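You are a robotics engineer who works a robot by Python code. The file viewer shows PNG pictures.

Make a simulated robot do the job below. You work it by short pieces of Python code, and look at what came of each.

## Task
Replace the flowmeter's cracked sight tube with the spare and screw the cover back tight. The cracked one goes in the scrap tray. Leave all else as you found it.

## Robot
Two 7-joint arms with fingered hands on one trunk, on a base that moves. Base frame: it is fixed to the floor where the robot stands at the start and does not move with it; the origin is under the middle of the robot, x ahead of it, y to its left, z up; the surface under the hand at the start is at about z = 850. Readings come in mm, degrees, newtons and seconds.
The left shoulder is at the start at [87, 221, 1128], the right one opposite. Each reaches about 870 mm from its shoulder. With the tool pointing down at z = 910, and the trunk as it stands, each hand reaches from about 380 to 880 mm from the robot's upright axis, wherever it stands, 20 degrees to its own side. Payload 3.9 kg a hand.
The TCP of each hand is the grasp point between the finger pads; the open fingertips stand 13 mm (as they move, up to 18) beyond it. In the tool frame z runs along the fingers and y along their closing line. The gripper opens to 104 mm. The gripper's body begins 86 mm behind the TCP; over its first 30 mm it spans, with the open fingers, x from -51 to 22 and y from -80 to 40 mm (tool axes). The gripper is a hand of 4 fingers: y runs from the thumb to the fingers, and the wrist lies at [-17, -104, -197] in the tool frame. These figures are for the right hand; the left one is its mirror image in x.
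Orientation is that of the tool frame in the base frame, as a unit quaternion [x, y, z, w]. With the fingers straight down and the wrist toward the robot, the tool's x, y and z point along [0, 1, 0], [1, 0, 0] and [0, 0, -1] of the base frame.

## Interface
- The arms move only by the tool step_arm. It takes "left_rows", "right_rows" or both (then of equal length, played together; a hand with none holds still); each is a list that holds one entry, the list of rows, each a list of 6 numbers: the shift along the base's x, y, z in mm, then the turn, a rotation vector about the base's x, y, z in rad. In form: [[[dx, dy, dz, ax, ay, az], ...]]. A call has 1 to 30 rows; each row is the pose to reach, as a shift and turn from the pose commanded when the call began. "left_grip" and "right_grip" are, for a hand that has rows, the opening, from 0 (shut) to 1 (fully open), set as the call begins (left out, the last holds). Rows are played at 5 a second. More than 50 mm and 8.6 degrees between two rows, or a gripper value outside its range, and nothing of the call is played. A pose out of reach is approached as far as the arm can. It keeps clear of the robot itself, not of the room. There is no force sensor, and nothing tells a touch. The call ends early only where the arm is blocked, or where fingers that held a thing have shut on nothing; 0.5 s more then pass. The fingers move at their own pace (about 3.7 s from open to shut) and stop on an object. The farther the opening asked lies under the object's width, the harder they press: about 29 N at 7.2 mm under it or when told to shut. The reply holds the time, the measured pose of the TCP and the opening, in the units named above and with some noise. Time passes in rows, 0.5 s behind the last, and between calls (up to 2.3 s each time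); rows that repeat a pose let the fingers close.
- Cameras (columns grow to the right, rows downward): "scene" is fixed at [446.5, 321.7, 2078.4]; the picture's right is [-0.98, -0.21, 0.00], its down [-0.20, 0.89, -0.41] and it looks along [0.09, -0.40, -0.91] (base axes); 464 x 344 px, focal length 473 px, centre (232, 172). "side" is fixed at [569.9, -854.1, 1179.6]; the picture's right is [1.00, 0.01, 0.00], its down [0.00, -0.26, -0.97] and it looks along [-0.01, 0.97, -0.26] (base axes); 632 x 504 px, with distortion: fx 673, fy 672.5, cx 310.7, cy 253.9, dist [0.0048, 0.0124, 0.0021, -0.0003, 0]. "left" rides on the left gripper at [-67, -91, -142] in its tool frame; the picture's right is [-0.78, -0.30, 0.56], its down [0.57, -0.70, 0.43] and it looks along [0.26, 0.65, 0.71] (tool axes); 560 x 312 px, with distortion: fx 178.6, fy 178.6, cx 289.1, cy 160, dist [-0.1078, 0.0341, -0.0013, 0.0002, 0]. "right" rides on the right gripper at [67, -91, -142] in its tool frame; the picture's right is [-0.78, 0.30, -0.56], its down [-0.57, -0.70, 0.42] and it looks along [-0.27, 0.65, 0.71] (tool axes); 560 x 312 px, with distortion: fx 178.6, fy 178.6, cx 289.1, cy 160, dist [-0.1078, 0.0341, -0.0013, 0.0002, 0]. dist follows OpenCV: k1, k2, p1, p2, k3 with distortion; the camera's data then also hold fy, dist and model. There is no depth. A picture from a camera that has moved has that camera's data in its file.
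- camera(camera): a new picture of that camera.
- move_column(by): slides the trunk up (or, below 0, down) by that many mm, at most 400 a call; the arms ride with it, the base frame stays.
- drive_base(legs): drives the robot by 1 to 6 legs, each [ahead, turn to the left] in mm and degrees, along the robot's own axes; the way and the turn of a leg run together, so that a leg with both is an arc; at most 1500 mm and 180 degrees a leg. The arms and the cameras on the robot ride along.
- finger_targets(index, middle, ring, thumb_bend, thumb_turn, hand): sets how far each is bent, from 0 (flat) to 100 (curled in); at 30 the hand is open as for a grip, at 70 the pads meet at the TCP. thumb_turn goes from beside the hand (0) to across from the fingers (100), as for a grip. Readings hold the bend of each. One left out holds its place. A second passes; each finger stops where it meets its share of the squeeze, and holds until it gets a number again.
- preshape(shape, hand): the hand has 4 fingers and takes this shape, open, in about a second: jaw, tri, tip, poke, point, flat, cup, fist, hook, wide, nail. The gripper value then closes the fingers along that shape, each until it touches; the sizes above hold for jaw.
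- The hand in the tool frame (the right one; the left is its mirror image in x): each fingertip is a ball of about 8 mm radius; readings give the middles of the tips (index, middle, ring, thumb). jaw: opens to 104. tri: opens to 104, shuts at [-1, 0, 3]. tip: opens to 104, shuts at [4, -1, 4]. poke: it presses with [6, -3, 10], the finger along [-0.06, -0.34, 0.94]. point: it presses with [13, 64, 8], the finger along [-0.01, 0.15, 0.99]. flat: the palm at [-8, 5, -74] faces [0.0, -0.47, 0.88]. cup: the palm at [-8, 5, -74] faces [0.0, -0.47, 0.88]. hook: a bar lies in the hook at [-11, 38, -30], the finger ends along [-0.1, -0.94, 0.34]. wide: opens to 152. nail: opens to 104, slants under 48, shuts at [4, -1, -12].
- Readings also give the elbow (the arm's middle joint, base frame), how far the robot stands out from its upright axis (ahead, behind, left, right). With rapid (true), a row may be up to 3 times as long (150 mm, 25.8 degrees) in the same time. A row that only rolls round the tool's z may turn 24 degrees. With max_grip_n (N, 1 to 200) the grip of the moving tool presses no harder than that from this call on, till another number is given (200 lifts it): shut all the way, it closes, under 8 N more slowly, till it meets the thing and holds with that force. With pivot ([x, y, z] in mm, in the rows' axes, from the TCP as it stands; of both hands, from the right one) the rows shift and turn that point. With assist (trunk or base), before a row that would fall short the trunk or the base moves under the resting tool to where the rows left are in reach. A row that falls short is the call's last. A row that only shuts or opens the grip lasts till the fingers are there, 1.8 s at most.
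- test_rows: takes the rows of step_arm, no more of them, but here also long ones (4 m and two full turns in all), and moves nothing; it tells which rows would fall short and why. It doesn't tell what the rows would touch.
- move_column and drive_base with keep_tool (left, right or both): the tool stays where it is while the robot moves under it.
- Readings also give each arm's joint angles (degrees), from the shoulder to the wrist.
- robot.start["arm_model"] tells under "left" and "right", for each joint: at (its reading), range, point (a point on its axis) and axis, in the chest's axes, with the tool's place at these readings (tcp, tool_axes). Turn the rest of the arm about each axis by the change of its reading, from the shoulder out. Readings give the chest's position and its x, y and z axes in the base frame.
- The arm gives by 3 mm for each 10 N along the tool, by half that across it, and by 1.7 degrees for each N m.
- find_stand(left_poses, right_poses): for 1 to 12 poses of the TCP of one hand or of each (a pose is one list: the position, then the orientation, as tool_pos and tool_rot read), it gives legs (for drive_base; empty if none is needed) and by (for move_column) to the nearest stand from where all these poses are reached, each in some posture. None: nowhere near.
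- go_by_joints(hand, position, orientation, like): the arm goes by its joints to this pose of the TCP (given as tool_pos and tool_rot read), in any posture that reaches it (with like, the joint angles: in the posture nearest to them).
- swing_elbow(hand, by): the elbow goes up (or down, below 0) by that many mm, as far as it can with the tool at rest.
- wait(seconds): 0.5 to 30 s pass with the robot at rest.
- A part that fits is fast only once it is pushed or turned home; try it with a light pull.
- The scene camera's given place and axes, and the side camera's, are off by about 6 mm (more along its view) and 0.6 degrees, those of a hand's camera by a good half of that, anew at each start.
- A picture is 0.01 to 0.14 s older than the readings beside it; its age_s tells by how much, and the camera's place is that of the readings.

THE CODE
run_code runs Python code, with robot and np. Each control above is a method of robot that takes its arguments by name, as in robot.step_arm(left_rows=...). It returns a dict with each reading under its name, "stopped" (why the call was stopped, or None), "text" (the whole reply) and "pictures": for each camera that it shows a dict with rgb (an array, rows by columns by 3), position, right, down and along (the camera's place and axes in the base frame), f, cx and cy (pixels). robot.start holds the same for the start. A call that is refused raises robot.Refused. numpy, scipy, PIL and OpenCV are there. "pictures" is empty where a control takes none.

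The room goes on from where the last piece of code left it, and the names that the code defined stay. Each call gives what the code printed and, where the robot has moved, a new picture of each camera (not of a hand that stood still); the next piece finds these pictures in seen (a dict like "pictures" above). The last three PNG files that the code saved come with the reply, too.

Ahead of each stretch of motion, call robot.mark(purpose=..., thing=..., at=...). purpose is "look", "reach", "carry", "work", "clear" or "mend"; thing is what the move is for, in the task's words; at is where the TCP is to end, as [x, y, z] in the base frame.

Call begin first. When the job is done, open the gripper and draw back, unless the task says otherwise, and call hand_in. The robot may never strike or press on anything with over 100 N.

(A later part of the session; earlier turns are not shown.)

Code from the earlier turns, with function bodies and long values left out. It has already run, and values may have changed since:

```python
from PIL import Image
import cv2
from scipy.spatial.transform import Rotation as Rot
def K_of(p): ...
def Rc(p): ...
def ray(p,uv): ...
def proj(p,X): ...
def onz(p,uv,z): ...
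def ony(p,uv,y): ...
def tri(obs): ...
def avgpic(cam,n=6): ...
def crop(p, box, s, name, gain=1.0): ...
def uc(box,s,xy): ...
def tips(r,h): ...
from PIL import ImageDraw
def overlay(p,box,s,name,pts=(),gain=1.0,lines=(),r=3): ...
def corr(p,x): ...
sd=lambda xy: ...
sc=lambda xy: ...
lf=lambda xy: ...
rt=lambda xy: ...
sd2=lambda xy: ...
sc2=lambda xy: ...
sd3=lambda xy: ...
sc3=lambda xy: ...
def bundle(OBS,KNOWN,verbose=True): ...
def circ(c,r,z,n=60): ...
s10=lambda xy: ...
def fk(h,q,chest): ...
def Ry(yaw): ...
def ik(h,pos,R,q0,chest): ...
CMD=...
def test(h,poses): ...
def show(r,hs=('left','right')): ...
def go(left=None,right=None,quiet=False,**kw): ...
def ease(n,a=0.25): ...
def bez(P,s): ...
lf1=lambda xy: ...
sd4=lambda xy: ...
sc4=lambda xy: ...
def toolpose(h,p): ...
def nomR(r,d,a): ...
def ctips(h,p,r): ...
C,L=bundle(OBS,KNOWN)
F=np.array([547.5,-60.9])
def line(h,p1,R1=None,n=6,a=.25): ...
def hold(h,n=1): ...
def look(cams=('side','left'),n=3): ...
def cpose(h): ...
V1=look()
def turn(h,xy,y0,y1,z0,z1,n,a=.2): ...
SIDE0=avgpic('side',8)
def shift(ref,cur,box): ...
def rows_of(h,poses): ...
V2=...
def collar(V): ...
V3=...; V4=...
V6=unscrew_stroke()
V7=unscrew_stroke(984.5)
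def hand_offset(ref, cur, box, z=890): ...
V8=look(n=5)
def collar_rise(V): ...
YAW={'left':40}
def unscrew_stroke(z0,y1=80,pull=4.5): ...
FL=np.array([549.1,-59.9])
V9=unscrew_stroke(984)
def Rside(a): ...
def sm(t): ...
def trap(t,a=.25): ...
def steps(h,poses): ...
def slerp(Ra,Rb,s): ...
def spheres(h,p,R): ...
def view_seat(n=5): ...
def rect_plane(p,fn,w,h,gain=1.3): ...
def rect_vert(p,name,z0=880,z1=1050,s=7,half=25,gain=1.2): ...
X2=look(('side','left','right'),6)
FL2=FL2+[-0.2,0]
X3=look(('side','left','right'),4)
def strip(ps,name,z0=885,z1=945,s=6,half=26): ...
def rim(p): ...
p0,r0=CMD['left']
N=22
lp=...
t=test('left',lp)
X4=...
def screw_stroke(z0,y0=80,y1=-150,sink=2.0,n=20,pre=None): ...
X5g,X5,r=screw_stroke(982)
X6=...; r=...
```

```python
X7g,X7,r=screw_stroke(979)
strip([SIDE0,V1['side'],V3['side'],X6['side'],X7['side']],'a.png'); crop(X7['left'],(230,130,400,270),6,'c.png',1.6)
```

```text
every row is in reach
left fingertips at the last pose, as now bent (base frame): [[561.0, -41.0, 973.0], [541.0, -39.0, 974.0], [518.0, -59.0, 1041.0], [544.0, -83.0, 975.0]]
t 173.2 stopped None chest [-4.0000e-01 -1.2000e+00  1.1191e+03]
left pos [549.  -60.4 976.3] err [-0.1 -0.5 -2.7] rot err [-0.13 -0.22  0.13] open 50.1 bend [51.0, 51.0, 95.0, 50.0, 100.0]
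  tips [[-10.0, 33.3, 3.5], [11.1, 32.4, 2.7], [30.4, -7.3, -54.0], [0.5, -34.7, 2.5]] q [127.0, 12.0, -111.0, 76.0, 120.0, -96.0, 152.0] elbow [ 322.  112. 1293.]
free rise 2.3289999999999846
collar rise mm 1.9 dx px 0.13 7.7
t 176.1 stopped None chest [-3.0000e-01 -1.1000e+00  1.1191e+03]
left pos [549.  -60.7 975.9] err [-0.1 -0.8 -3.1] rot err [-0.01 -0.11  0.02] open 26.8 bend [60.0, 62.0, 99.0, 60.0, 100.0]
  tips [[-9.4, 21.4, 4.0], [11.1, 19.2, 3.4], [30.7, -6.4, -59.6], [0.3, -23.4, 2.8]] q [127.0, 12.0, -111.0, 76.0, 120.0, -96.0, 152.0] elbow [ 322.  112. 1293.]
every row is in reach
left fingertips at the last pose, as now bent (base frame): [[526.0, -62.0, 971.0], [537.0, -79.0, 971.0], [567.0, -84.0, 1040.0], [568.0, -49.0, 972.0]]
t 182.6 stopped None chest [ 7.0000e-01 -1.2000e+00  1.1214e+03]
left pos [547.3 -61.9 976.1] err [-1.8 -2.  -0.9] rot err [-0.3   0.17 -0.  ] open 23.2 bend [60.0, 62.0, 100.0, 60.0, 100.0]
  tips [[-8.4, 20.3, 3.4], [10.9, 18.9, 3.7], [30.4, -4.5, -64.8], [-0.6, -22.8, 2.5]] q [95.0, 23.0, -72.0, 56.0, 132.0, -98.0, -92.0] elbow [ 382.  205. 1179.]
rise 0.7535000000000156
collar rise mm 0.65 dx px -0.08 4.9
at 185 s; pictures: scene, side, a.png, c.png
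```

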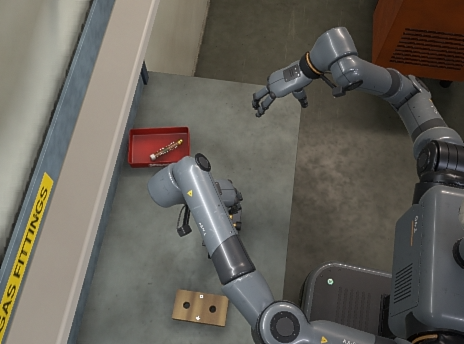

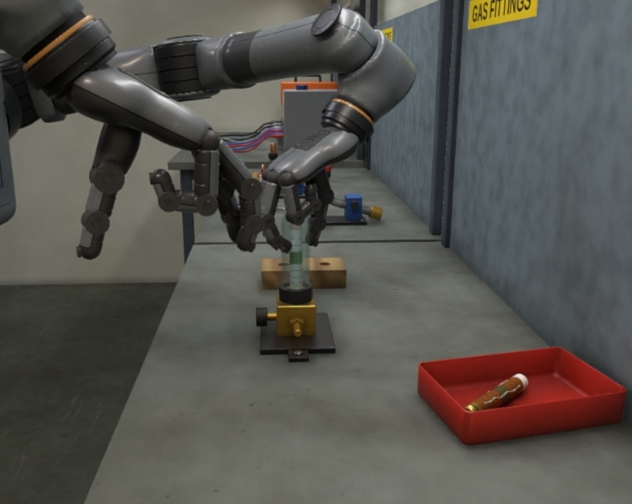

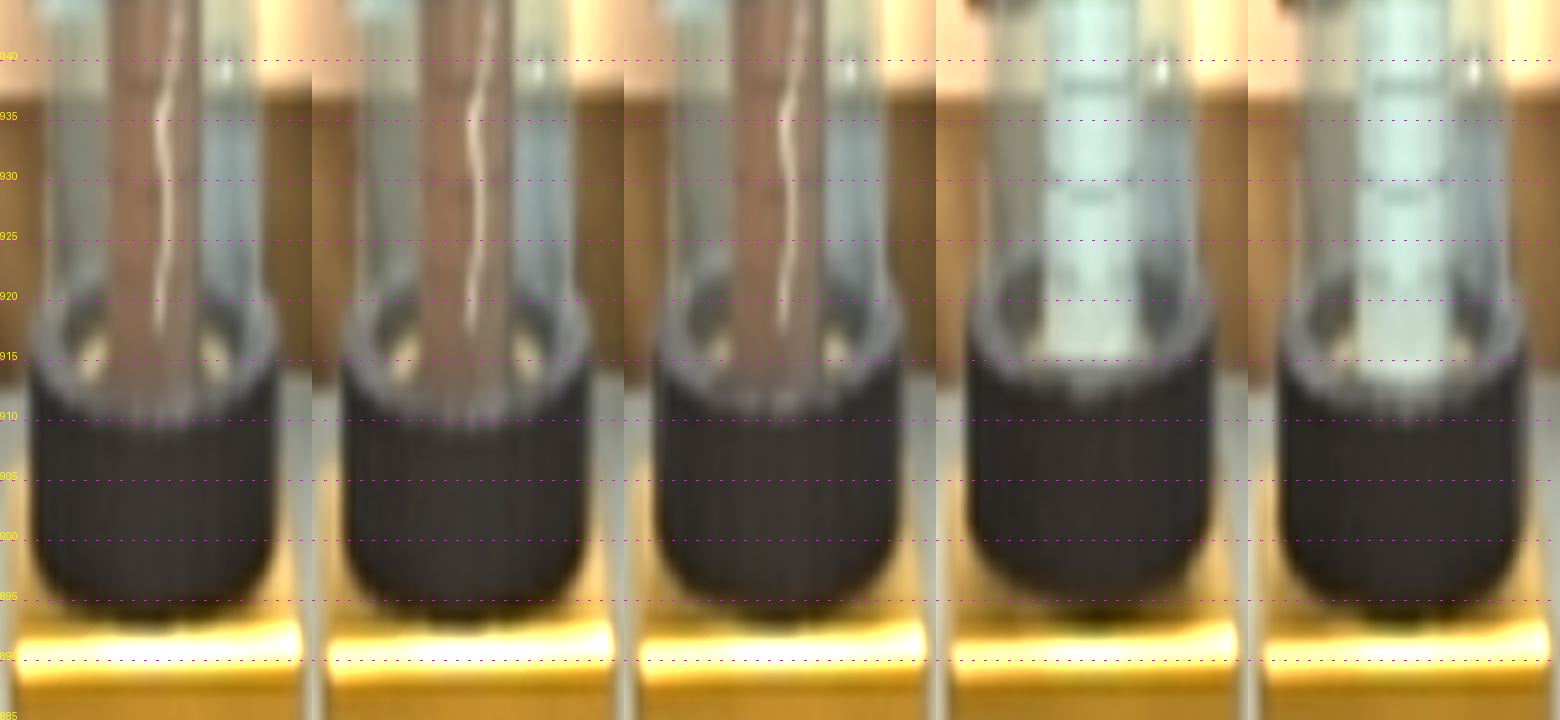

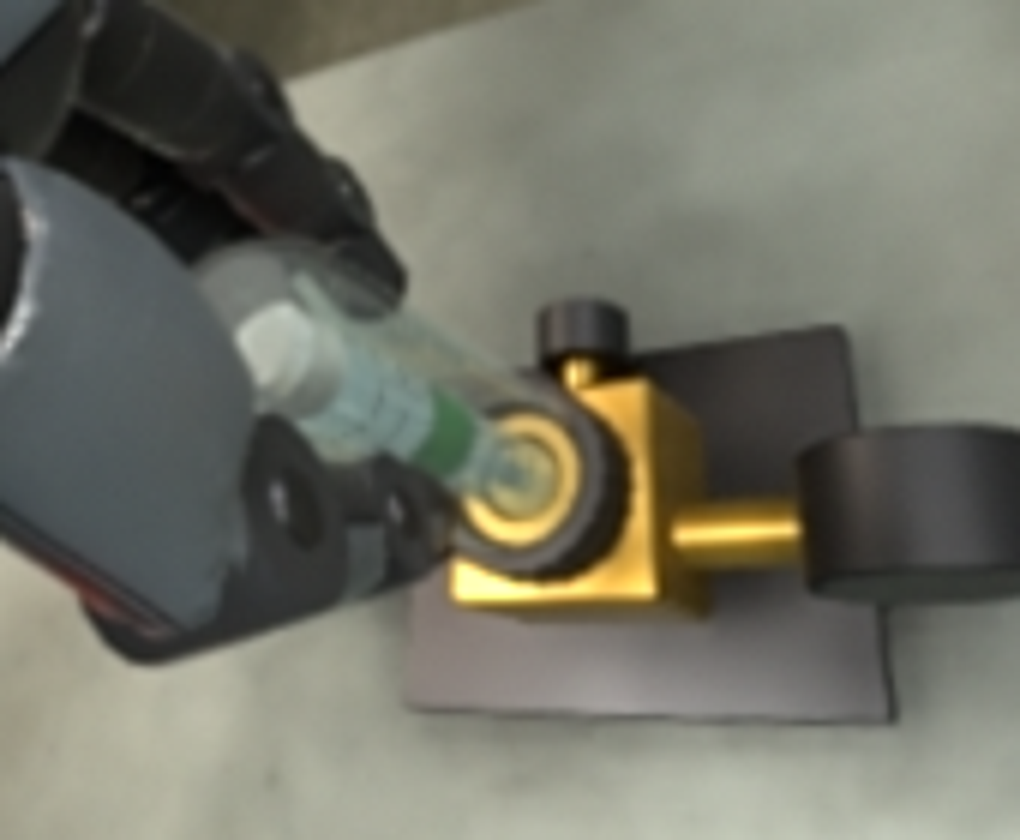

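```python
X8g,X8,r=screw_stroke(978,y0=80,y1=-100,sink=1.6,n=19)
cpose('left')
strip([SIDE0,V1['side'],X7['side'],X8['side']],'a.png'); crop(X8['left'],(230,130,400,270),6,'c.png',1.6); crop(X8g['left'],(230,130,400,270),6,'b.png',1.6)
```

```text
every row is in reach
left fingertips at the last pose, as now bent (base frame): [[561.0, -42.0, 972.0], [541.0, -39.0, 972.0], [518.0, -59.0, 1041.0], [544.0, -83.0, 974.0]]
t 192.0 stopped None chest [ 4.0000e-01 -1.1000e+00  1.1218e+03]
left pos [548.6 -60.7 976. ] err [-0.5 -0.8 -2. ] rot err [-0.13 -0.22  0.36] open 49.9 bend [51.0, 51.0, 95.0, 50.0, 100.0]
  tips [[-10.5, 32.1, 3.6], [11.5, 33.2, 3.7], [29.7, -6.9, -54.5], [-0.5, -34.8, 3.4]] q [125.0, 12.0, -109.0, 76.0, 118.0, -97.0, 153.0] elbow [ 327.  119. 1286.]
free rise 0.685
collar rise mm 0.78 dx px 0.07 6.4
t 194.6 stopped None chest [ 5.0000e-01 -9.0000e-01  1.1218e+03]
left pos [548.7 -60.8 975.6] err [-0.4 -0.9 -2.4] rot err [-0.13 -0.22  0.13] open 24.8 bend [61.0, 61.0, 98.0, 60.0, 100.0]
  tips [[-8.7, 20.0, 4.0], [11.0, 20.3, 4.2], [30.5, -7.3, -58.6], [0.0, -24.1, 2.7]] q [125.0, 12.0, -109.0, 76.0, 118.0, -97.0, 153.0] elbow [ 327.  119. 1286.]
every row is in reach
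left fingertips at the last pose, as now bent (base frame): [[536.0, -78.0, 971.0], [556.0, -81.0, 971.0], [579.0, -60.0, 1039.0], [552.0, -36.0, 972.0]]
t 200.9 stopped None chest [ 1.1000e+00 -1.0000e-01  1.1192e+03]
left pos [551.7 -62.  975. ] err [ 2.6 -2.1 -1.4] rot err [-0.24 -0.09  0.94] open 22.3 bend [59.0, 63.0, 100.0, 60.0, 97.0]
  tips [[-9.7, 21.1, 4.7], [11.2, 16.8, 3.6], [29.8, -4.9, -64.0], [-6.3, -23.9, 2.7]] q [97.0, 45.0, -81.0, 90.0, 128.0, -57.0, -43.0] elbow [ 357.  309. 1207.]
rise 0.3425
collar rise mm 0.12 dx px -0.13 4.3
left campose [549.5 -64.3 975.3] -cmd [ 0.4 -4.4 -1.1] [-0.38  0.04  1.2 ]
at 203 s; pictures: scene, left, side, a.png, c.png, b.png
```

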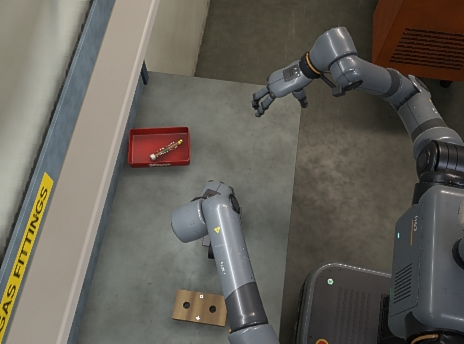

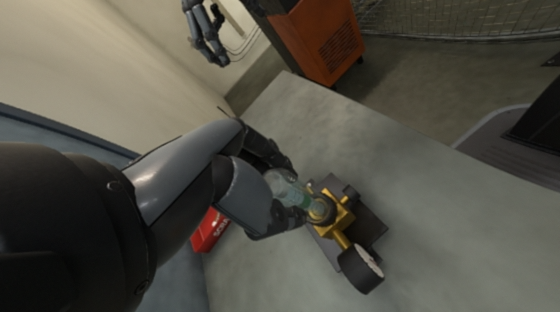

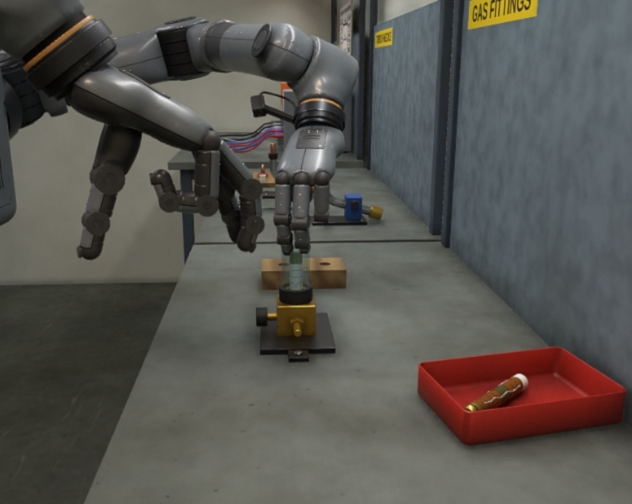

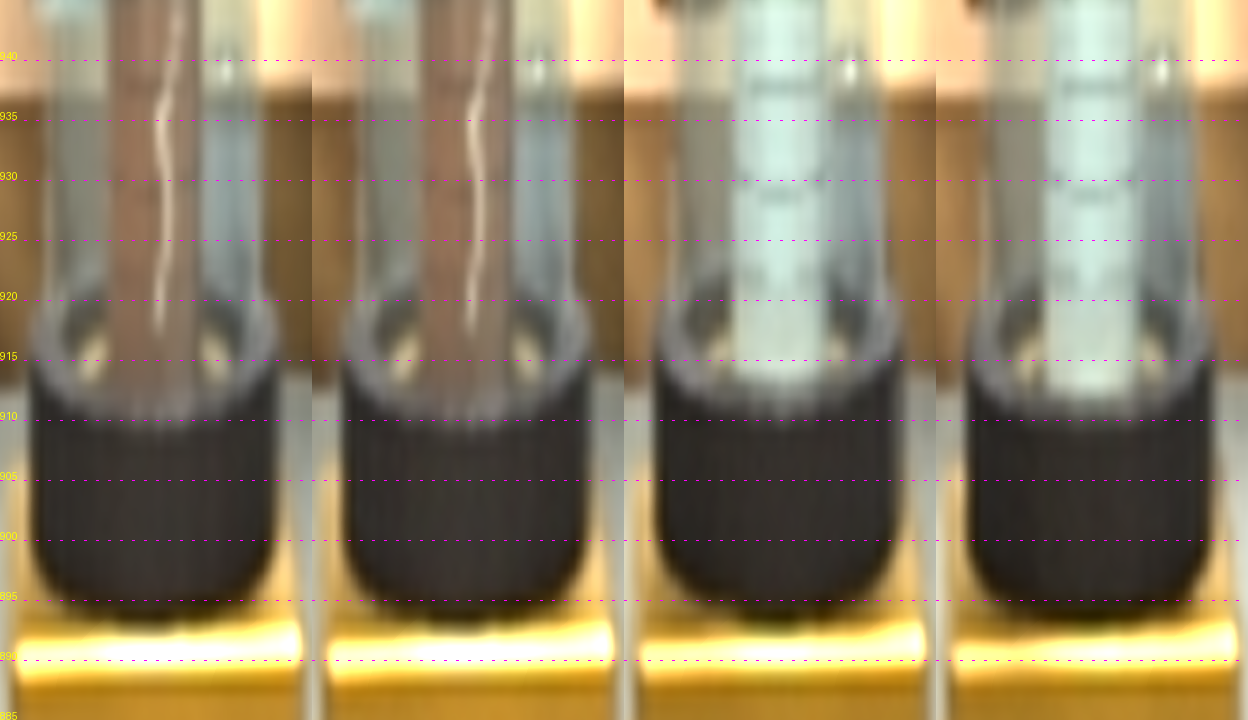

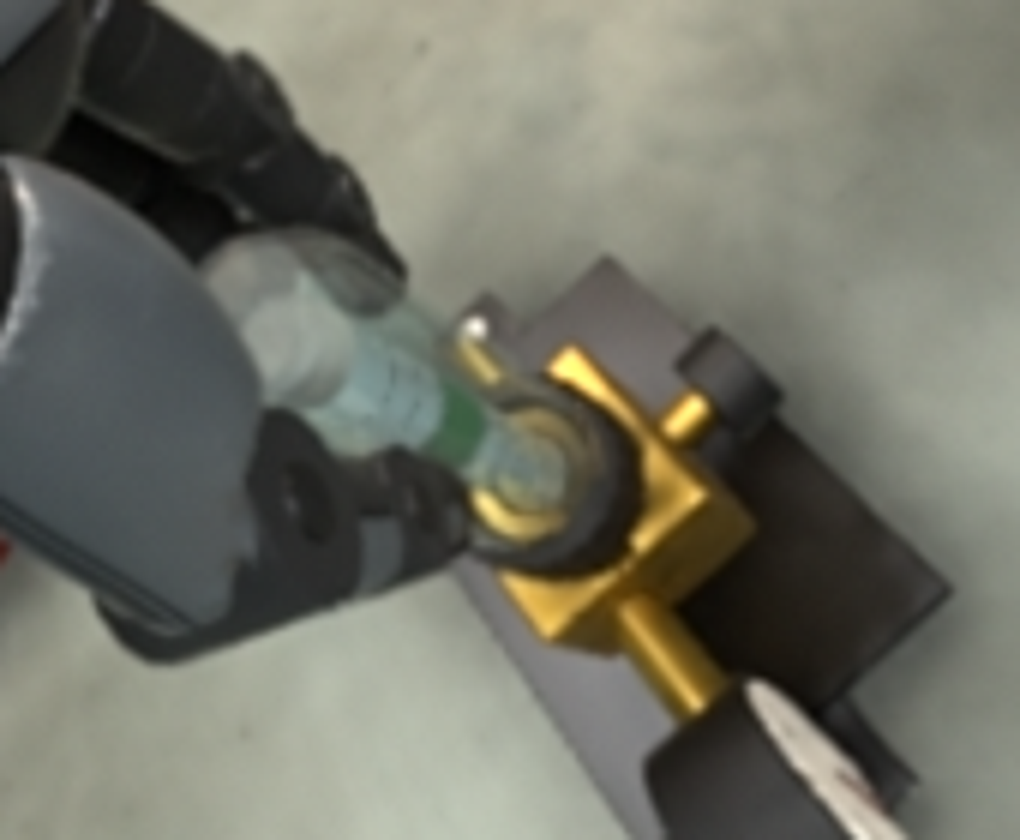

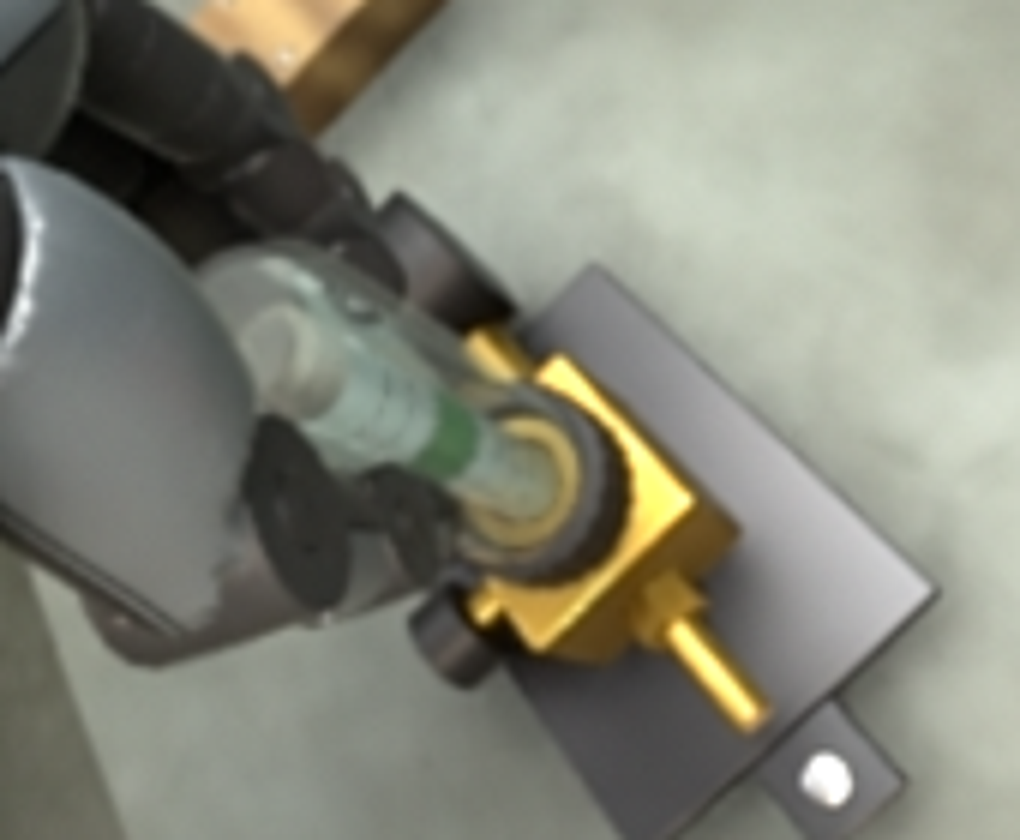

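```python
from scipy.ndimage import map_coordinates, gaussian_filter1d
def knurl(p,az0,az1,z0=903,z1=913,c=F,rad=21):
    az=np.arange(az0,az1,.5); g=np.asarray(p['rgb'],float).mean(2); out=[]
    for z in np.linspace(z0,z1,8):
        uv=proj(p,np.c_[c[0]+rad*np.cos(np.radians(az)),c[1]+rad*np.sin(np.radians(az)),np.full(len(az),z)])
        out.append(map_coordinates(g,[uv[:,1],uv[:,0]],order=3))
    v=np.mean(out,0); return az,v-gaussian_filter1d(v,14)
def spec(az,v,n): 
    w=np.hanning(len(v)); c=np.sum(w*v*np.exp(-1j*n*np.radians(az)))/w.sum()*2; return round(abs(c),2),round(float(-np.degrees(np.angle(c))/n),1)
Ka=look(('side',),8)['side']
S0=corr(SIDE0,C['side'])
for nm,p in (('start',S0),('now',Ka),('X8',X8['side']),('X7',X7['side'])):
    az,v=knurl(p,-135,-45); print(nm,[(n,)+spec(az,v,n) for n in (16,18,20,24,28,30,32,36,40,48)])
```

```text
start [(16, np.float64(0.11), -8.7), (18, np.float64(0.18), 2.3), (20, np.float64(0.19), -6.2), (24, np.float64(0.15), -1.0), (28, np.float64(0.29), 1.1), (30, np.float64(0.23), -4.7), (32, np.float64(0.13), 1.4), (36, np.float64(0.03), 4.4), (40, np.float64(0.06), 2.9), (48, np.float64(0.05), -3.4)]
now [(16, np.float64(0.21), -2.8), (18, np.float64(0.33), 7.8), (20, np.float64(0.37), -2.0), (24, np.float64(0.16), -1.8), (28, np.float64(0.03), 5.3), (30, np.float64(0.04), -1.8), (32, np.float64(0.03), 2.4), (36, np.float64(0.06), -0.7), (40, np.float64(0.1), -1.6), (48, np.float64(0.03), -0.7)]
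X8 [(16, np.float64(0.22), -3.5), (18, np.float64(0.33), 7.5), (20, np.float64(0.35), -2.2), (24, np.float64(0.13), -2.4), (28, np.float64(0.06), 6.4), (30, np.float64(0.03), -1.4), (32, np.float64(0.06), 0.4), (36, np.float64(0.12), -0.6), (40, np.float64(0.09), -1.8), (48, np.float64(0.07), -0.5)]
X7 [(16, np.float64(0.05), 11.2), (18, np.float64(0.11), 0.8), (20, np.float64(0.14), -8.2), (24, np.float64(0.04), 6.0), (28, np.float64(0.13), 1.4), (30, np.float64(0.11), -5.1), (32, np.float64(0.06), -0.1), (36, np.float64(0.05), -3.1), (40, np.float64(0.04), -3.9), (48, np.float64(0.08), -2.7)]
at 206 s; pictures: none, as the robot has not moved
```

```python
robot.mark(purpose='work',thing="flowmeter's cover",at=[FL[0],FL[1],976.4])
r=go(left=turn('left',FL,-100,-119,976.4,976.4,4)); YAW['left']=-119
X9=look(('side','left'),5); collar_rise(X9)
pos,R=toolpose('left',avgpic('left',1)); print(np.degrees((R*CMD['left'][1].inv()).as_rotvec()).round(2))
az,v1=knurl(Ka,-135,-45); az,v2=knurl(X9['side'],-135,-45); az,v0=knurl(X8['side'],-135,-45); az,v7=knurl(X7['side'],-135,-45)
print('corr same',np.corrcoef(v0,v1)[0,1].round(2),'after snug',np.corrcoef(v1,v2)[0,1].round(2),'previous stroke',np.corrcoef(v1,v7)[0,1].round(2))
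def top(p,z=901,half=32,s=10,gain=2.0): return rect_plane(p,lambda u,v:np.c_[F[0]+u/s-half,F[1]+half-v/s,np.full(len(u),z)],2*half*s,2*half*s,gain)
Image.fromarray(np.hstack([top(X8['left']),top(X9['left'])])).save('a.png')
def enh(p):
    im=np.asarray(p['rgb'],float)[283:308,276:316].mean(2); im=np.clip((im-im[12:19,10:30].mean())*14+128,0,255).astype(np.uint8); return cv2.resize(im,None,fx=12,fy=12,interpolation=cv2.INTER_CUBIC)
Image.fromarray(np.vstack([np.hstack([enh(S0),enh(X7['side'])]),np.hstack([enh(Ka),enh(X9['side'])])])).save('b.png')
```

```text
t 207.4 stopped None chest [   3.2   -2.7 1120.4]
left pos [555.  -64.8 974.7] err [ 5.9 -4.9 -1.7] rot err [-0.81  0.09  0.87] open 19.6 bend [59.0, 69.0, 100.0, 60.0, 100.0]
  tips [[-9.1, 20.2, 3.6], [11.7, 11.8, 2.0], [29.8, -4.9, -64.0], [8.0, -17.4, 1.6]] q [94.0, 37.0, -75.0, 77.0, 132.0, -73.0, -64.0] elbow [ 371.  276. 1189.]
collar rise mm 0.13 dx px -0.09 4.3
[-0.84  0.11  0.53]
corr same 0.96 after snug 0.9 previous stroke -0.05
at 209 s; pictures: scene, left, side, a.png, b.png
```

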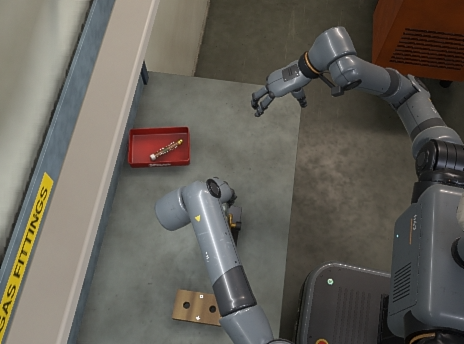

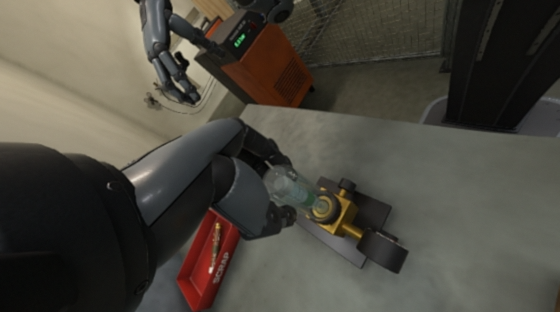

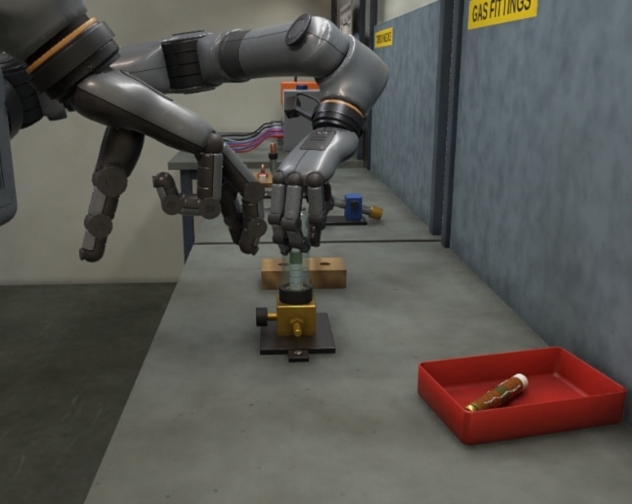

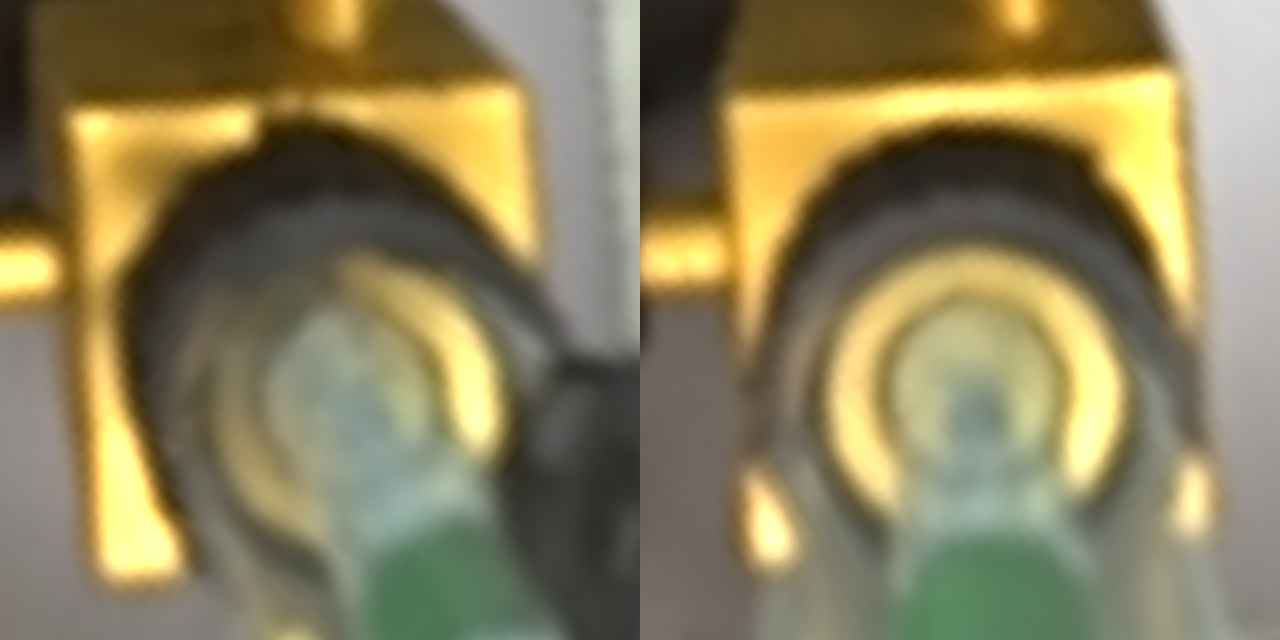

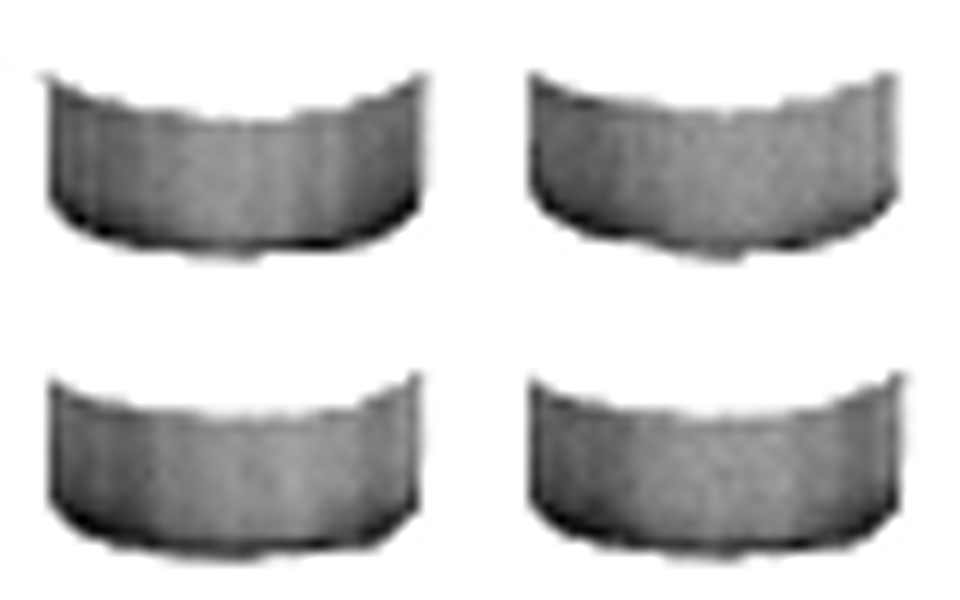

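```python
END=np.array([520,170,1090.])
robot.mark(purpose='clear',thing="flowmeter's cover",at=END.tolist())
r=go(left=hold('left'),left_grip=0.55)
XA=look(('side',),8); collar_rise(XA)
for nm,p in (('V1 start gripped',V1['side']),('V3 +190',V3['side']),('X7',X7['side']),('X8',Ka),('X9',X9['side']),('now',XA['side'])):
    print(nm,rim(p),[shift(SIDE0,p,b)[0][1] for b in ((281,288,289,295),(304,288,312,295),(279,296,288,304),(304,296,313,304),(289,300,303,305))])
strip([SIDE0,XA['side'],V1['side'],X7['side']],'a.png')
```

```text
t 211.3 stopped None chest [-6.0000e-01  1.0000e-01  1.1207e+03]
left pos [547.2 -61.1 974.6] err [-1.9 -1.2 -1.8] rot err [-0.08  0.14 -0.07] open 56.8 bend [48.0, 48.0, 95.0, 49.0, 100.0]
  tips [[-10.5, 35.8, 3.9], [10.5, 36.5, 3.8], [29.8, -7.2, -53.7], [0.1, -37.6, 2.1]] q [94.0, 37.0, -75.0, 77.0, 132.0, -74.0, -64.0] elbow [ 373.  277. 1192.]
collar rise mm 0.08 dx px -0.09 4.3
V1 start gripped 291.8 [np.float64(0.01), np.float64(0.02), np.float64(-0.0), np.float64(0.0), np.float64(-0.0)]
V3 +190 291.0 [np.float64(-0.61), np.float64(-0.8), np.float64(-0.72), np.float64(-0.84), np.float64(-0.03)]
X7 291.2 [np.float64(-0.48), np.float64(-0.63), np.float64(-0.63), np.float64(-0.43), np.float64(-0.07)]
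X8 291.5 [np.float64(0.12), np.float64(-0.17), np.float64(0.12), np.float64(0.24), np.float64(0.08)]
X9 291.55 [np.float64(0.1), np.float64(-0.27), np.float64(0.03), np.float64(0.2), np.float64(0.02)]
now 291.55 [np.float64(0.15), np.float64(-0.07), np.float64(0.03), np.float64(0.16), np.float64(0.0)]
at 213 s; pictures: scene, right, left, side, a.png
```

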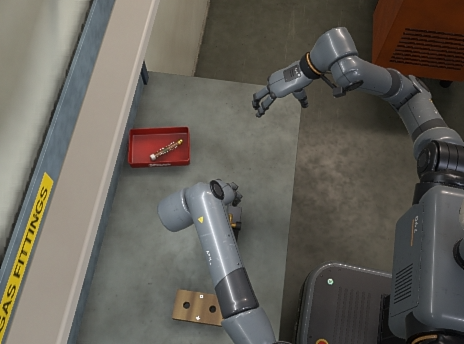

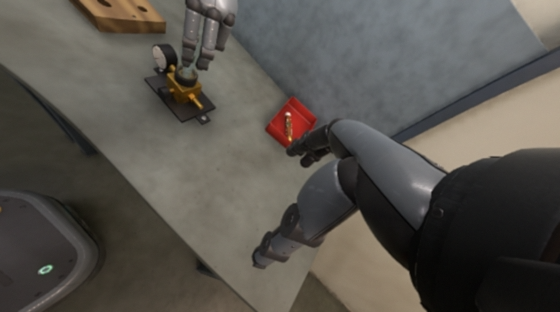

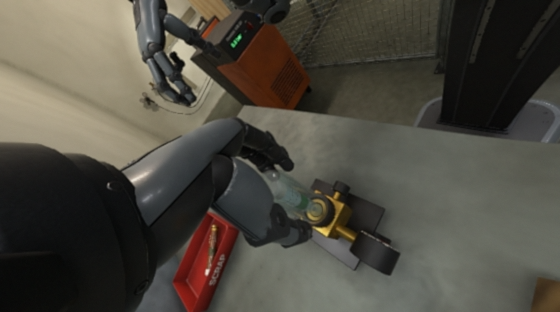

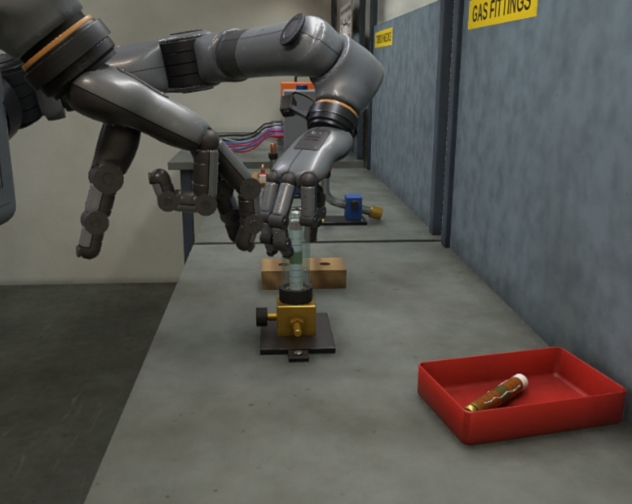

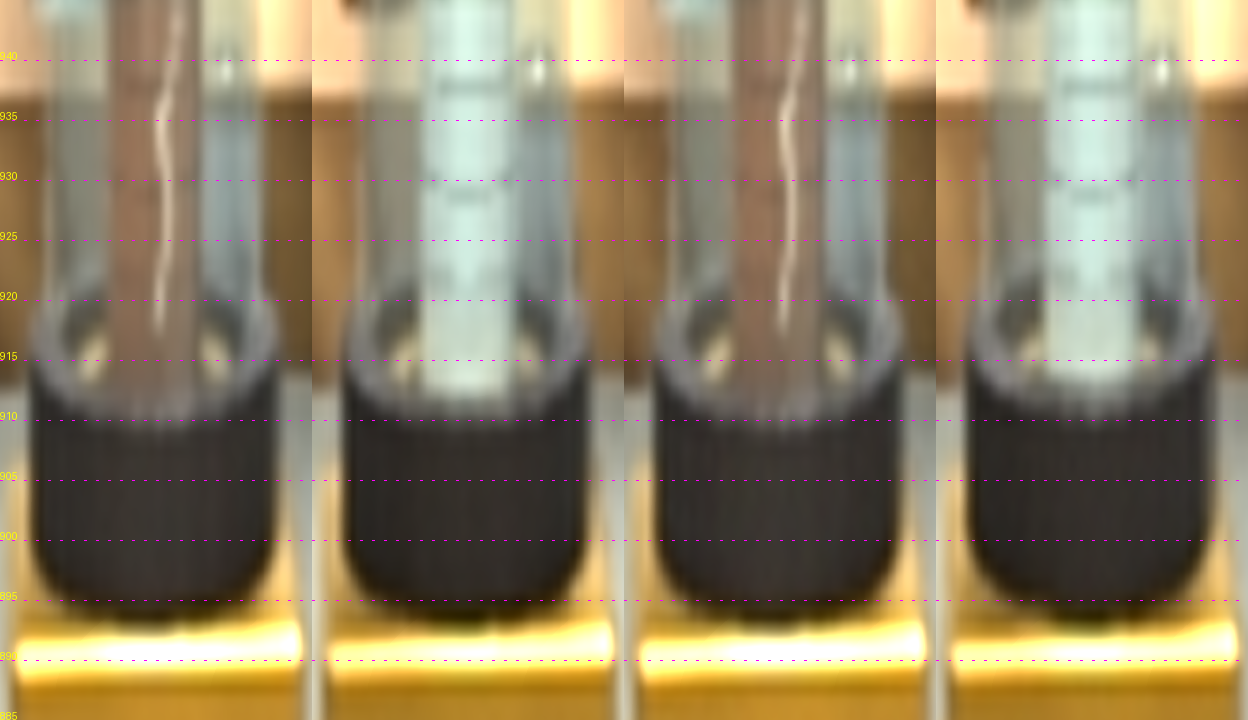

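```python
p0,r0=CMD['left']; N=15
lp=[(bez([p0,p0+[0,0,90],p0+[0,0,110],END],trap(i/N,.3)),Ry(-119+59*trap((i-4)/11))) for i in range(1,N+1)]
print(steps('left',lp),[p.round().tolist() for p,_ in lp[:7]])
t=test('left',lp); assert t['text'].startswith('every')
robot.mark(purpose='clear',thing="flowmeter's cover",at=END.tolist())
r=go(left=lp,left_grip=1.0)
XB=look(('side','scene'),4); collar_rise(XB)
print([shift(SIDE0,XB['side'],b)[0][1] for b in ((281,288,289,295),(304,288,312,295),(279,296,288,304),(304,296,313,304),(289,300,303,305))])
print('body',shift(SIDE0,XB['side'],(252,305,340,362)),'block',shift(SIDE0,XB['side'],(318,252,352,292)),'tray',shift(SIDE0,XB['side'],(412,355,440,400)))
crop(XB['side'],(240,195,360,375),6,'a.png',1.4); crop(XB['scene'],(100,100,300,344),4,'b.png',1.2)
```

```text
(np.float64(39.8), np.float64(7.2)) [[549.0, -60.0, 979.0], [549.0, -60.0, 987.0], [549.0, -60.0, 1000.0], [549.0, -59.0, 1016.0], [549.0, -56.0, 1034.0], [548.0, -49.0, 1048.0], [546.0, -39.0, 1061.0]]
every row is in reach
left fingertips at the last pose, as now bent (base frame): [[529.0, 134.0, 1084.0], [547.0, 143.0, 1084.0], [542.0, 191.0, 1142.0], [501.0, 202.0, 1085.0]]
t 218.2 stopped None chest [ 0.0000e+00 -5.0000e-01  1.1206e+03]
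left pos [ 520.5  171.1 1088.5] err [ 0.5  1.1 -1.5] rot err [ 0.28 -0.16  0.38] open 95.7 bend [31.0, 30.0, 95.0, 36.0, 98.0]
  tips [[-11.8, 57.6, 2.7], [10.7, 59.3, 4.2], [29.8, -7.2, -53.7], [-0.3, -59.2, 1.3]] q [106.0, 92.0, -84.0, 119.0, 124.0, -58.0, -13.0] elbow [ 187.  465. 1254.]
collar rise mm 0.08 dx px 0.04 4.9
[np.float64(0.08), np.float64(0.02), np.float64(-0.11), np.float64(-0.03), np.float64(-0.1)]
body (array([ 0.02, -0.07,  0.93]), 6.1) block (array([-0.2 ,  0.13,  0.83]), 15.4) tray (array([-0.61, -0.33,  0.95]), 3.6)
at 220 s; pictures: scene, left, side, a.png, b.png
```

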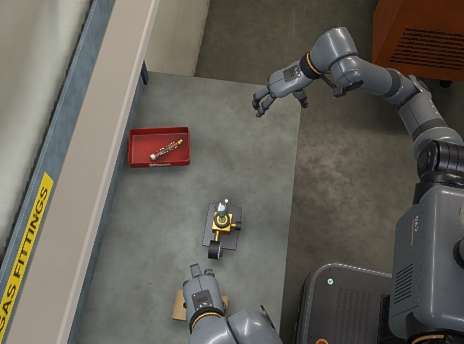

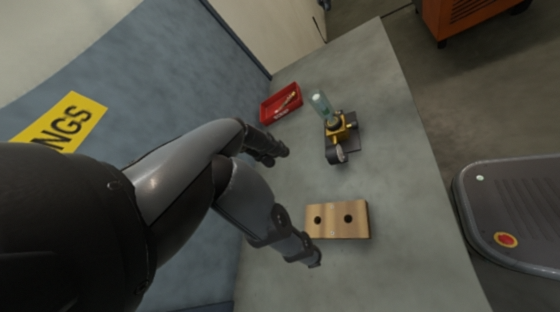

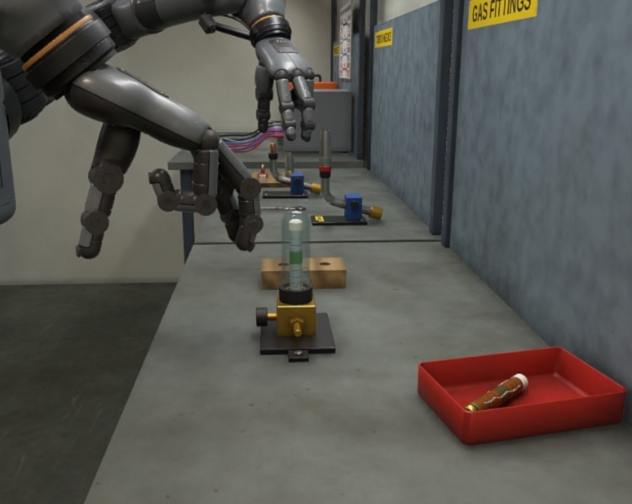

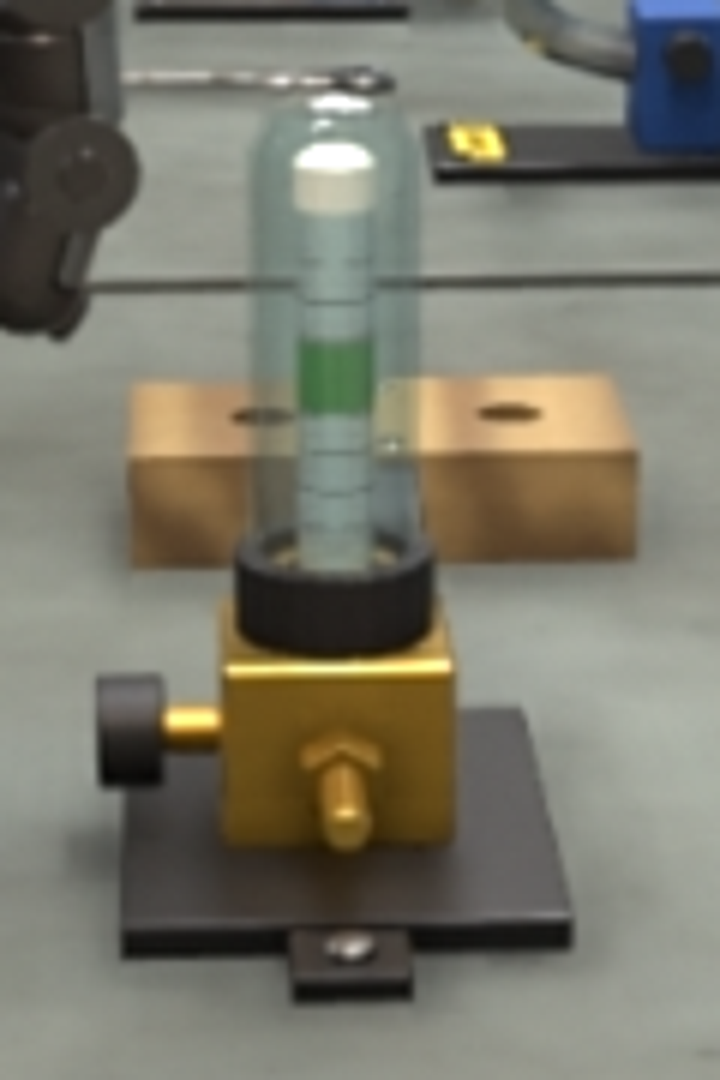

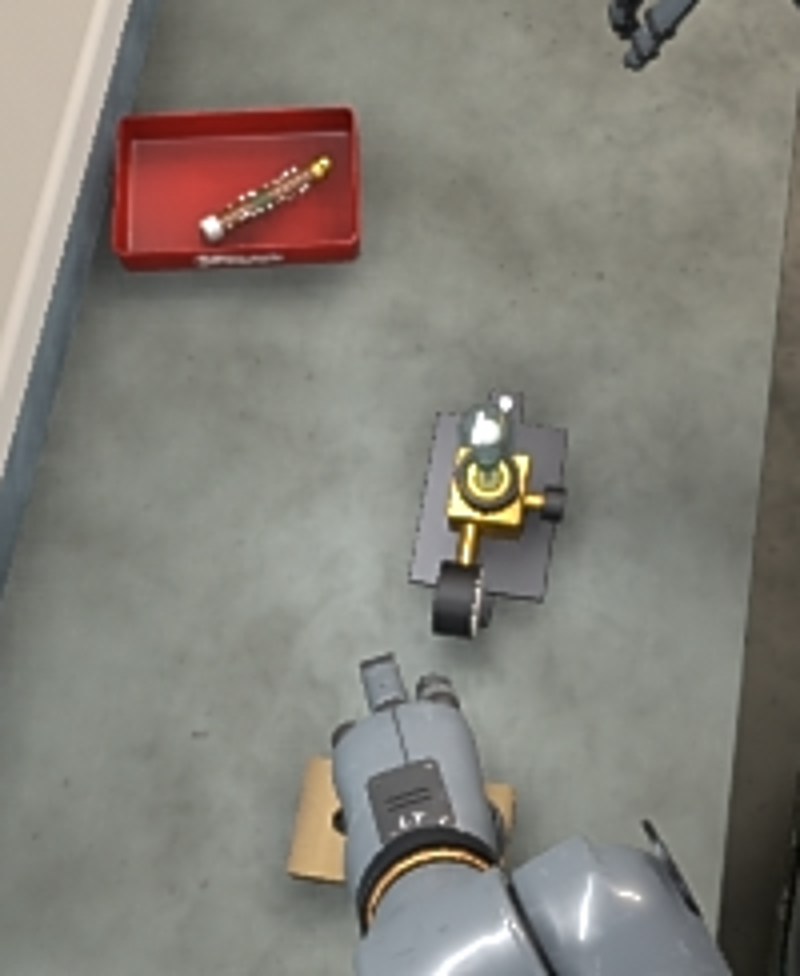

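Request:
hand_in()

```text
Handed in.
```

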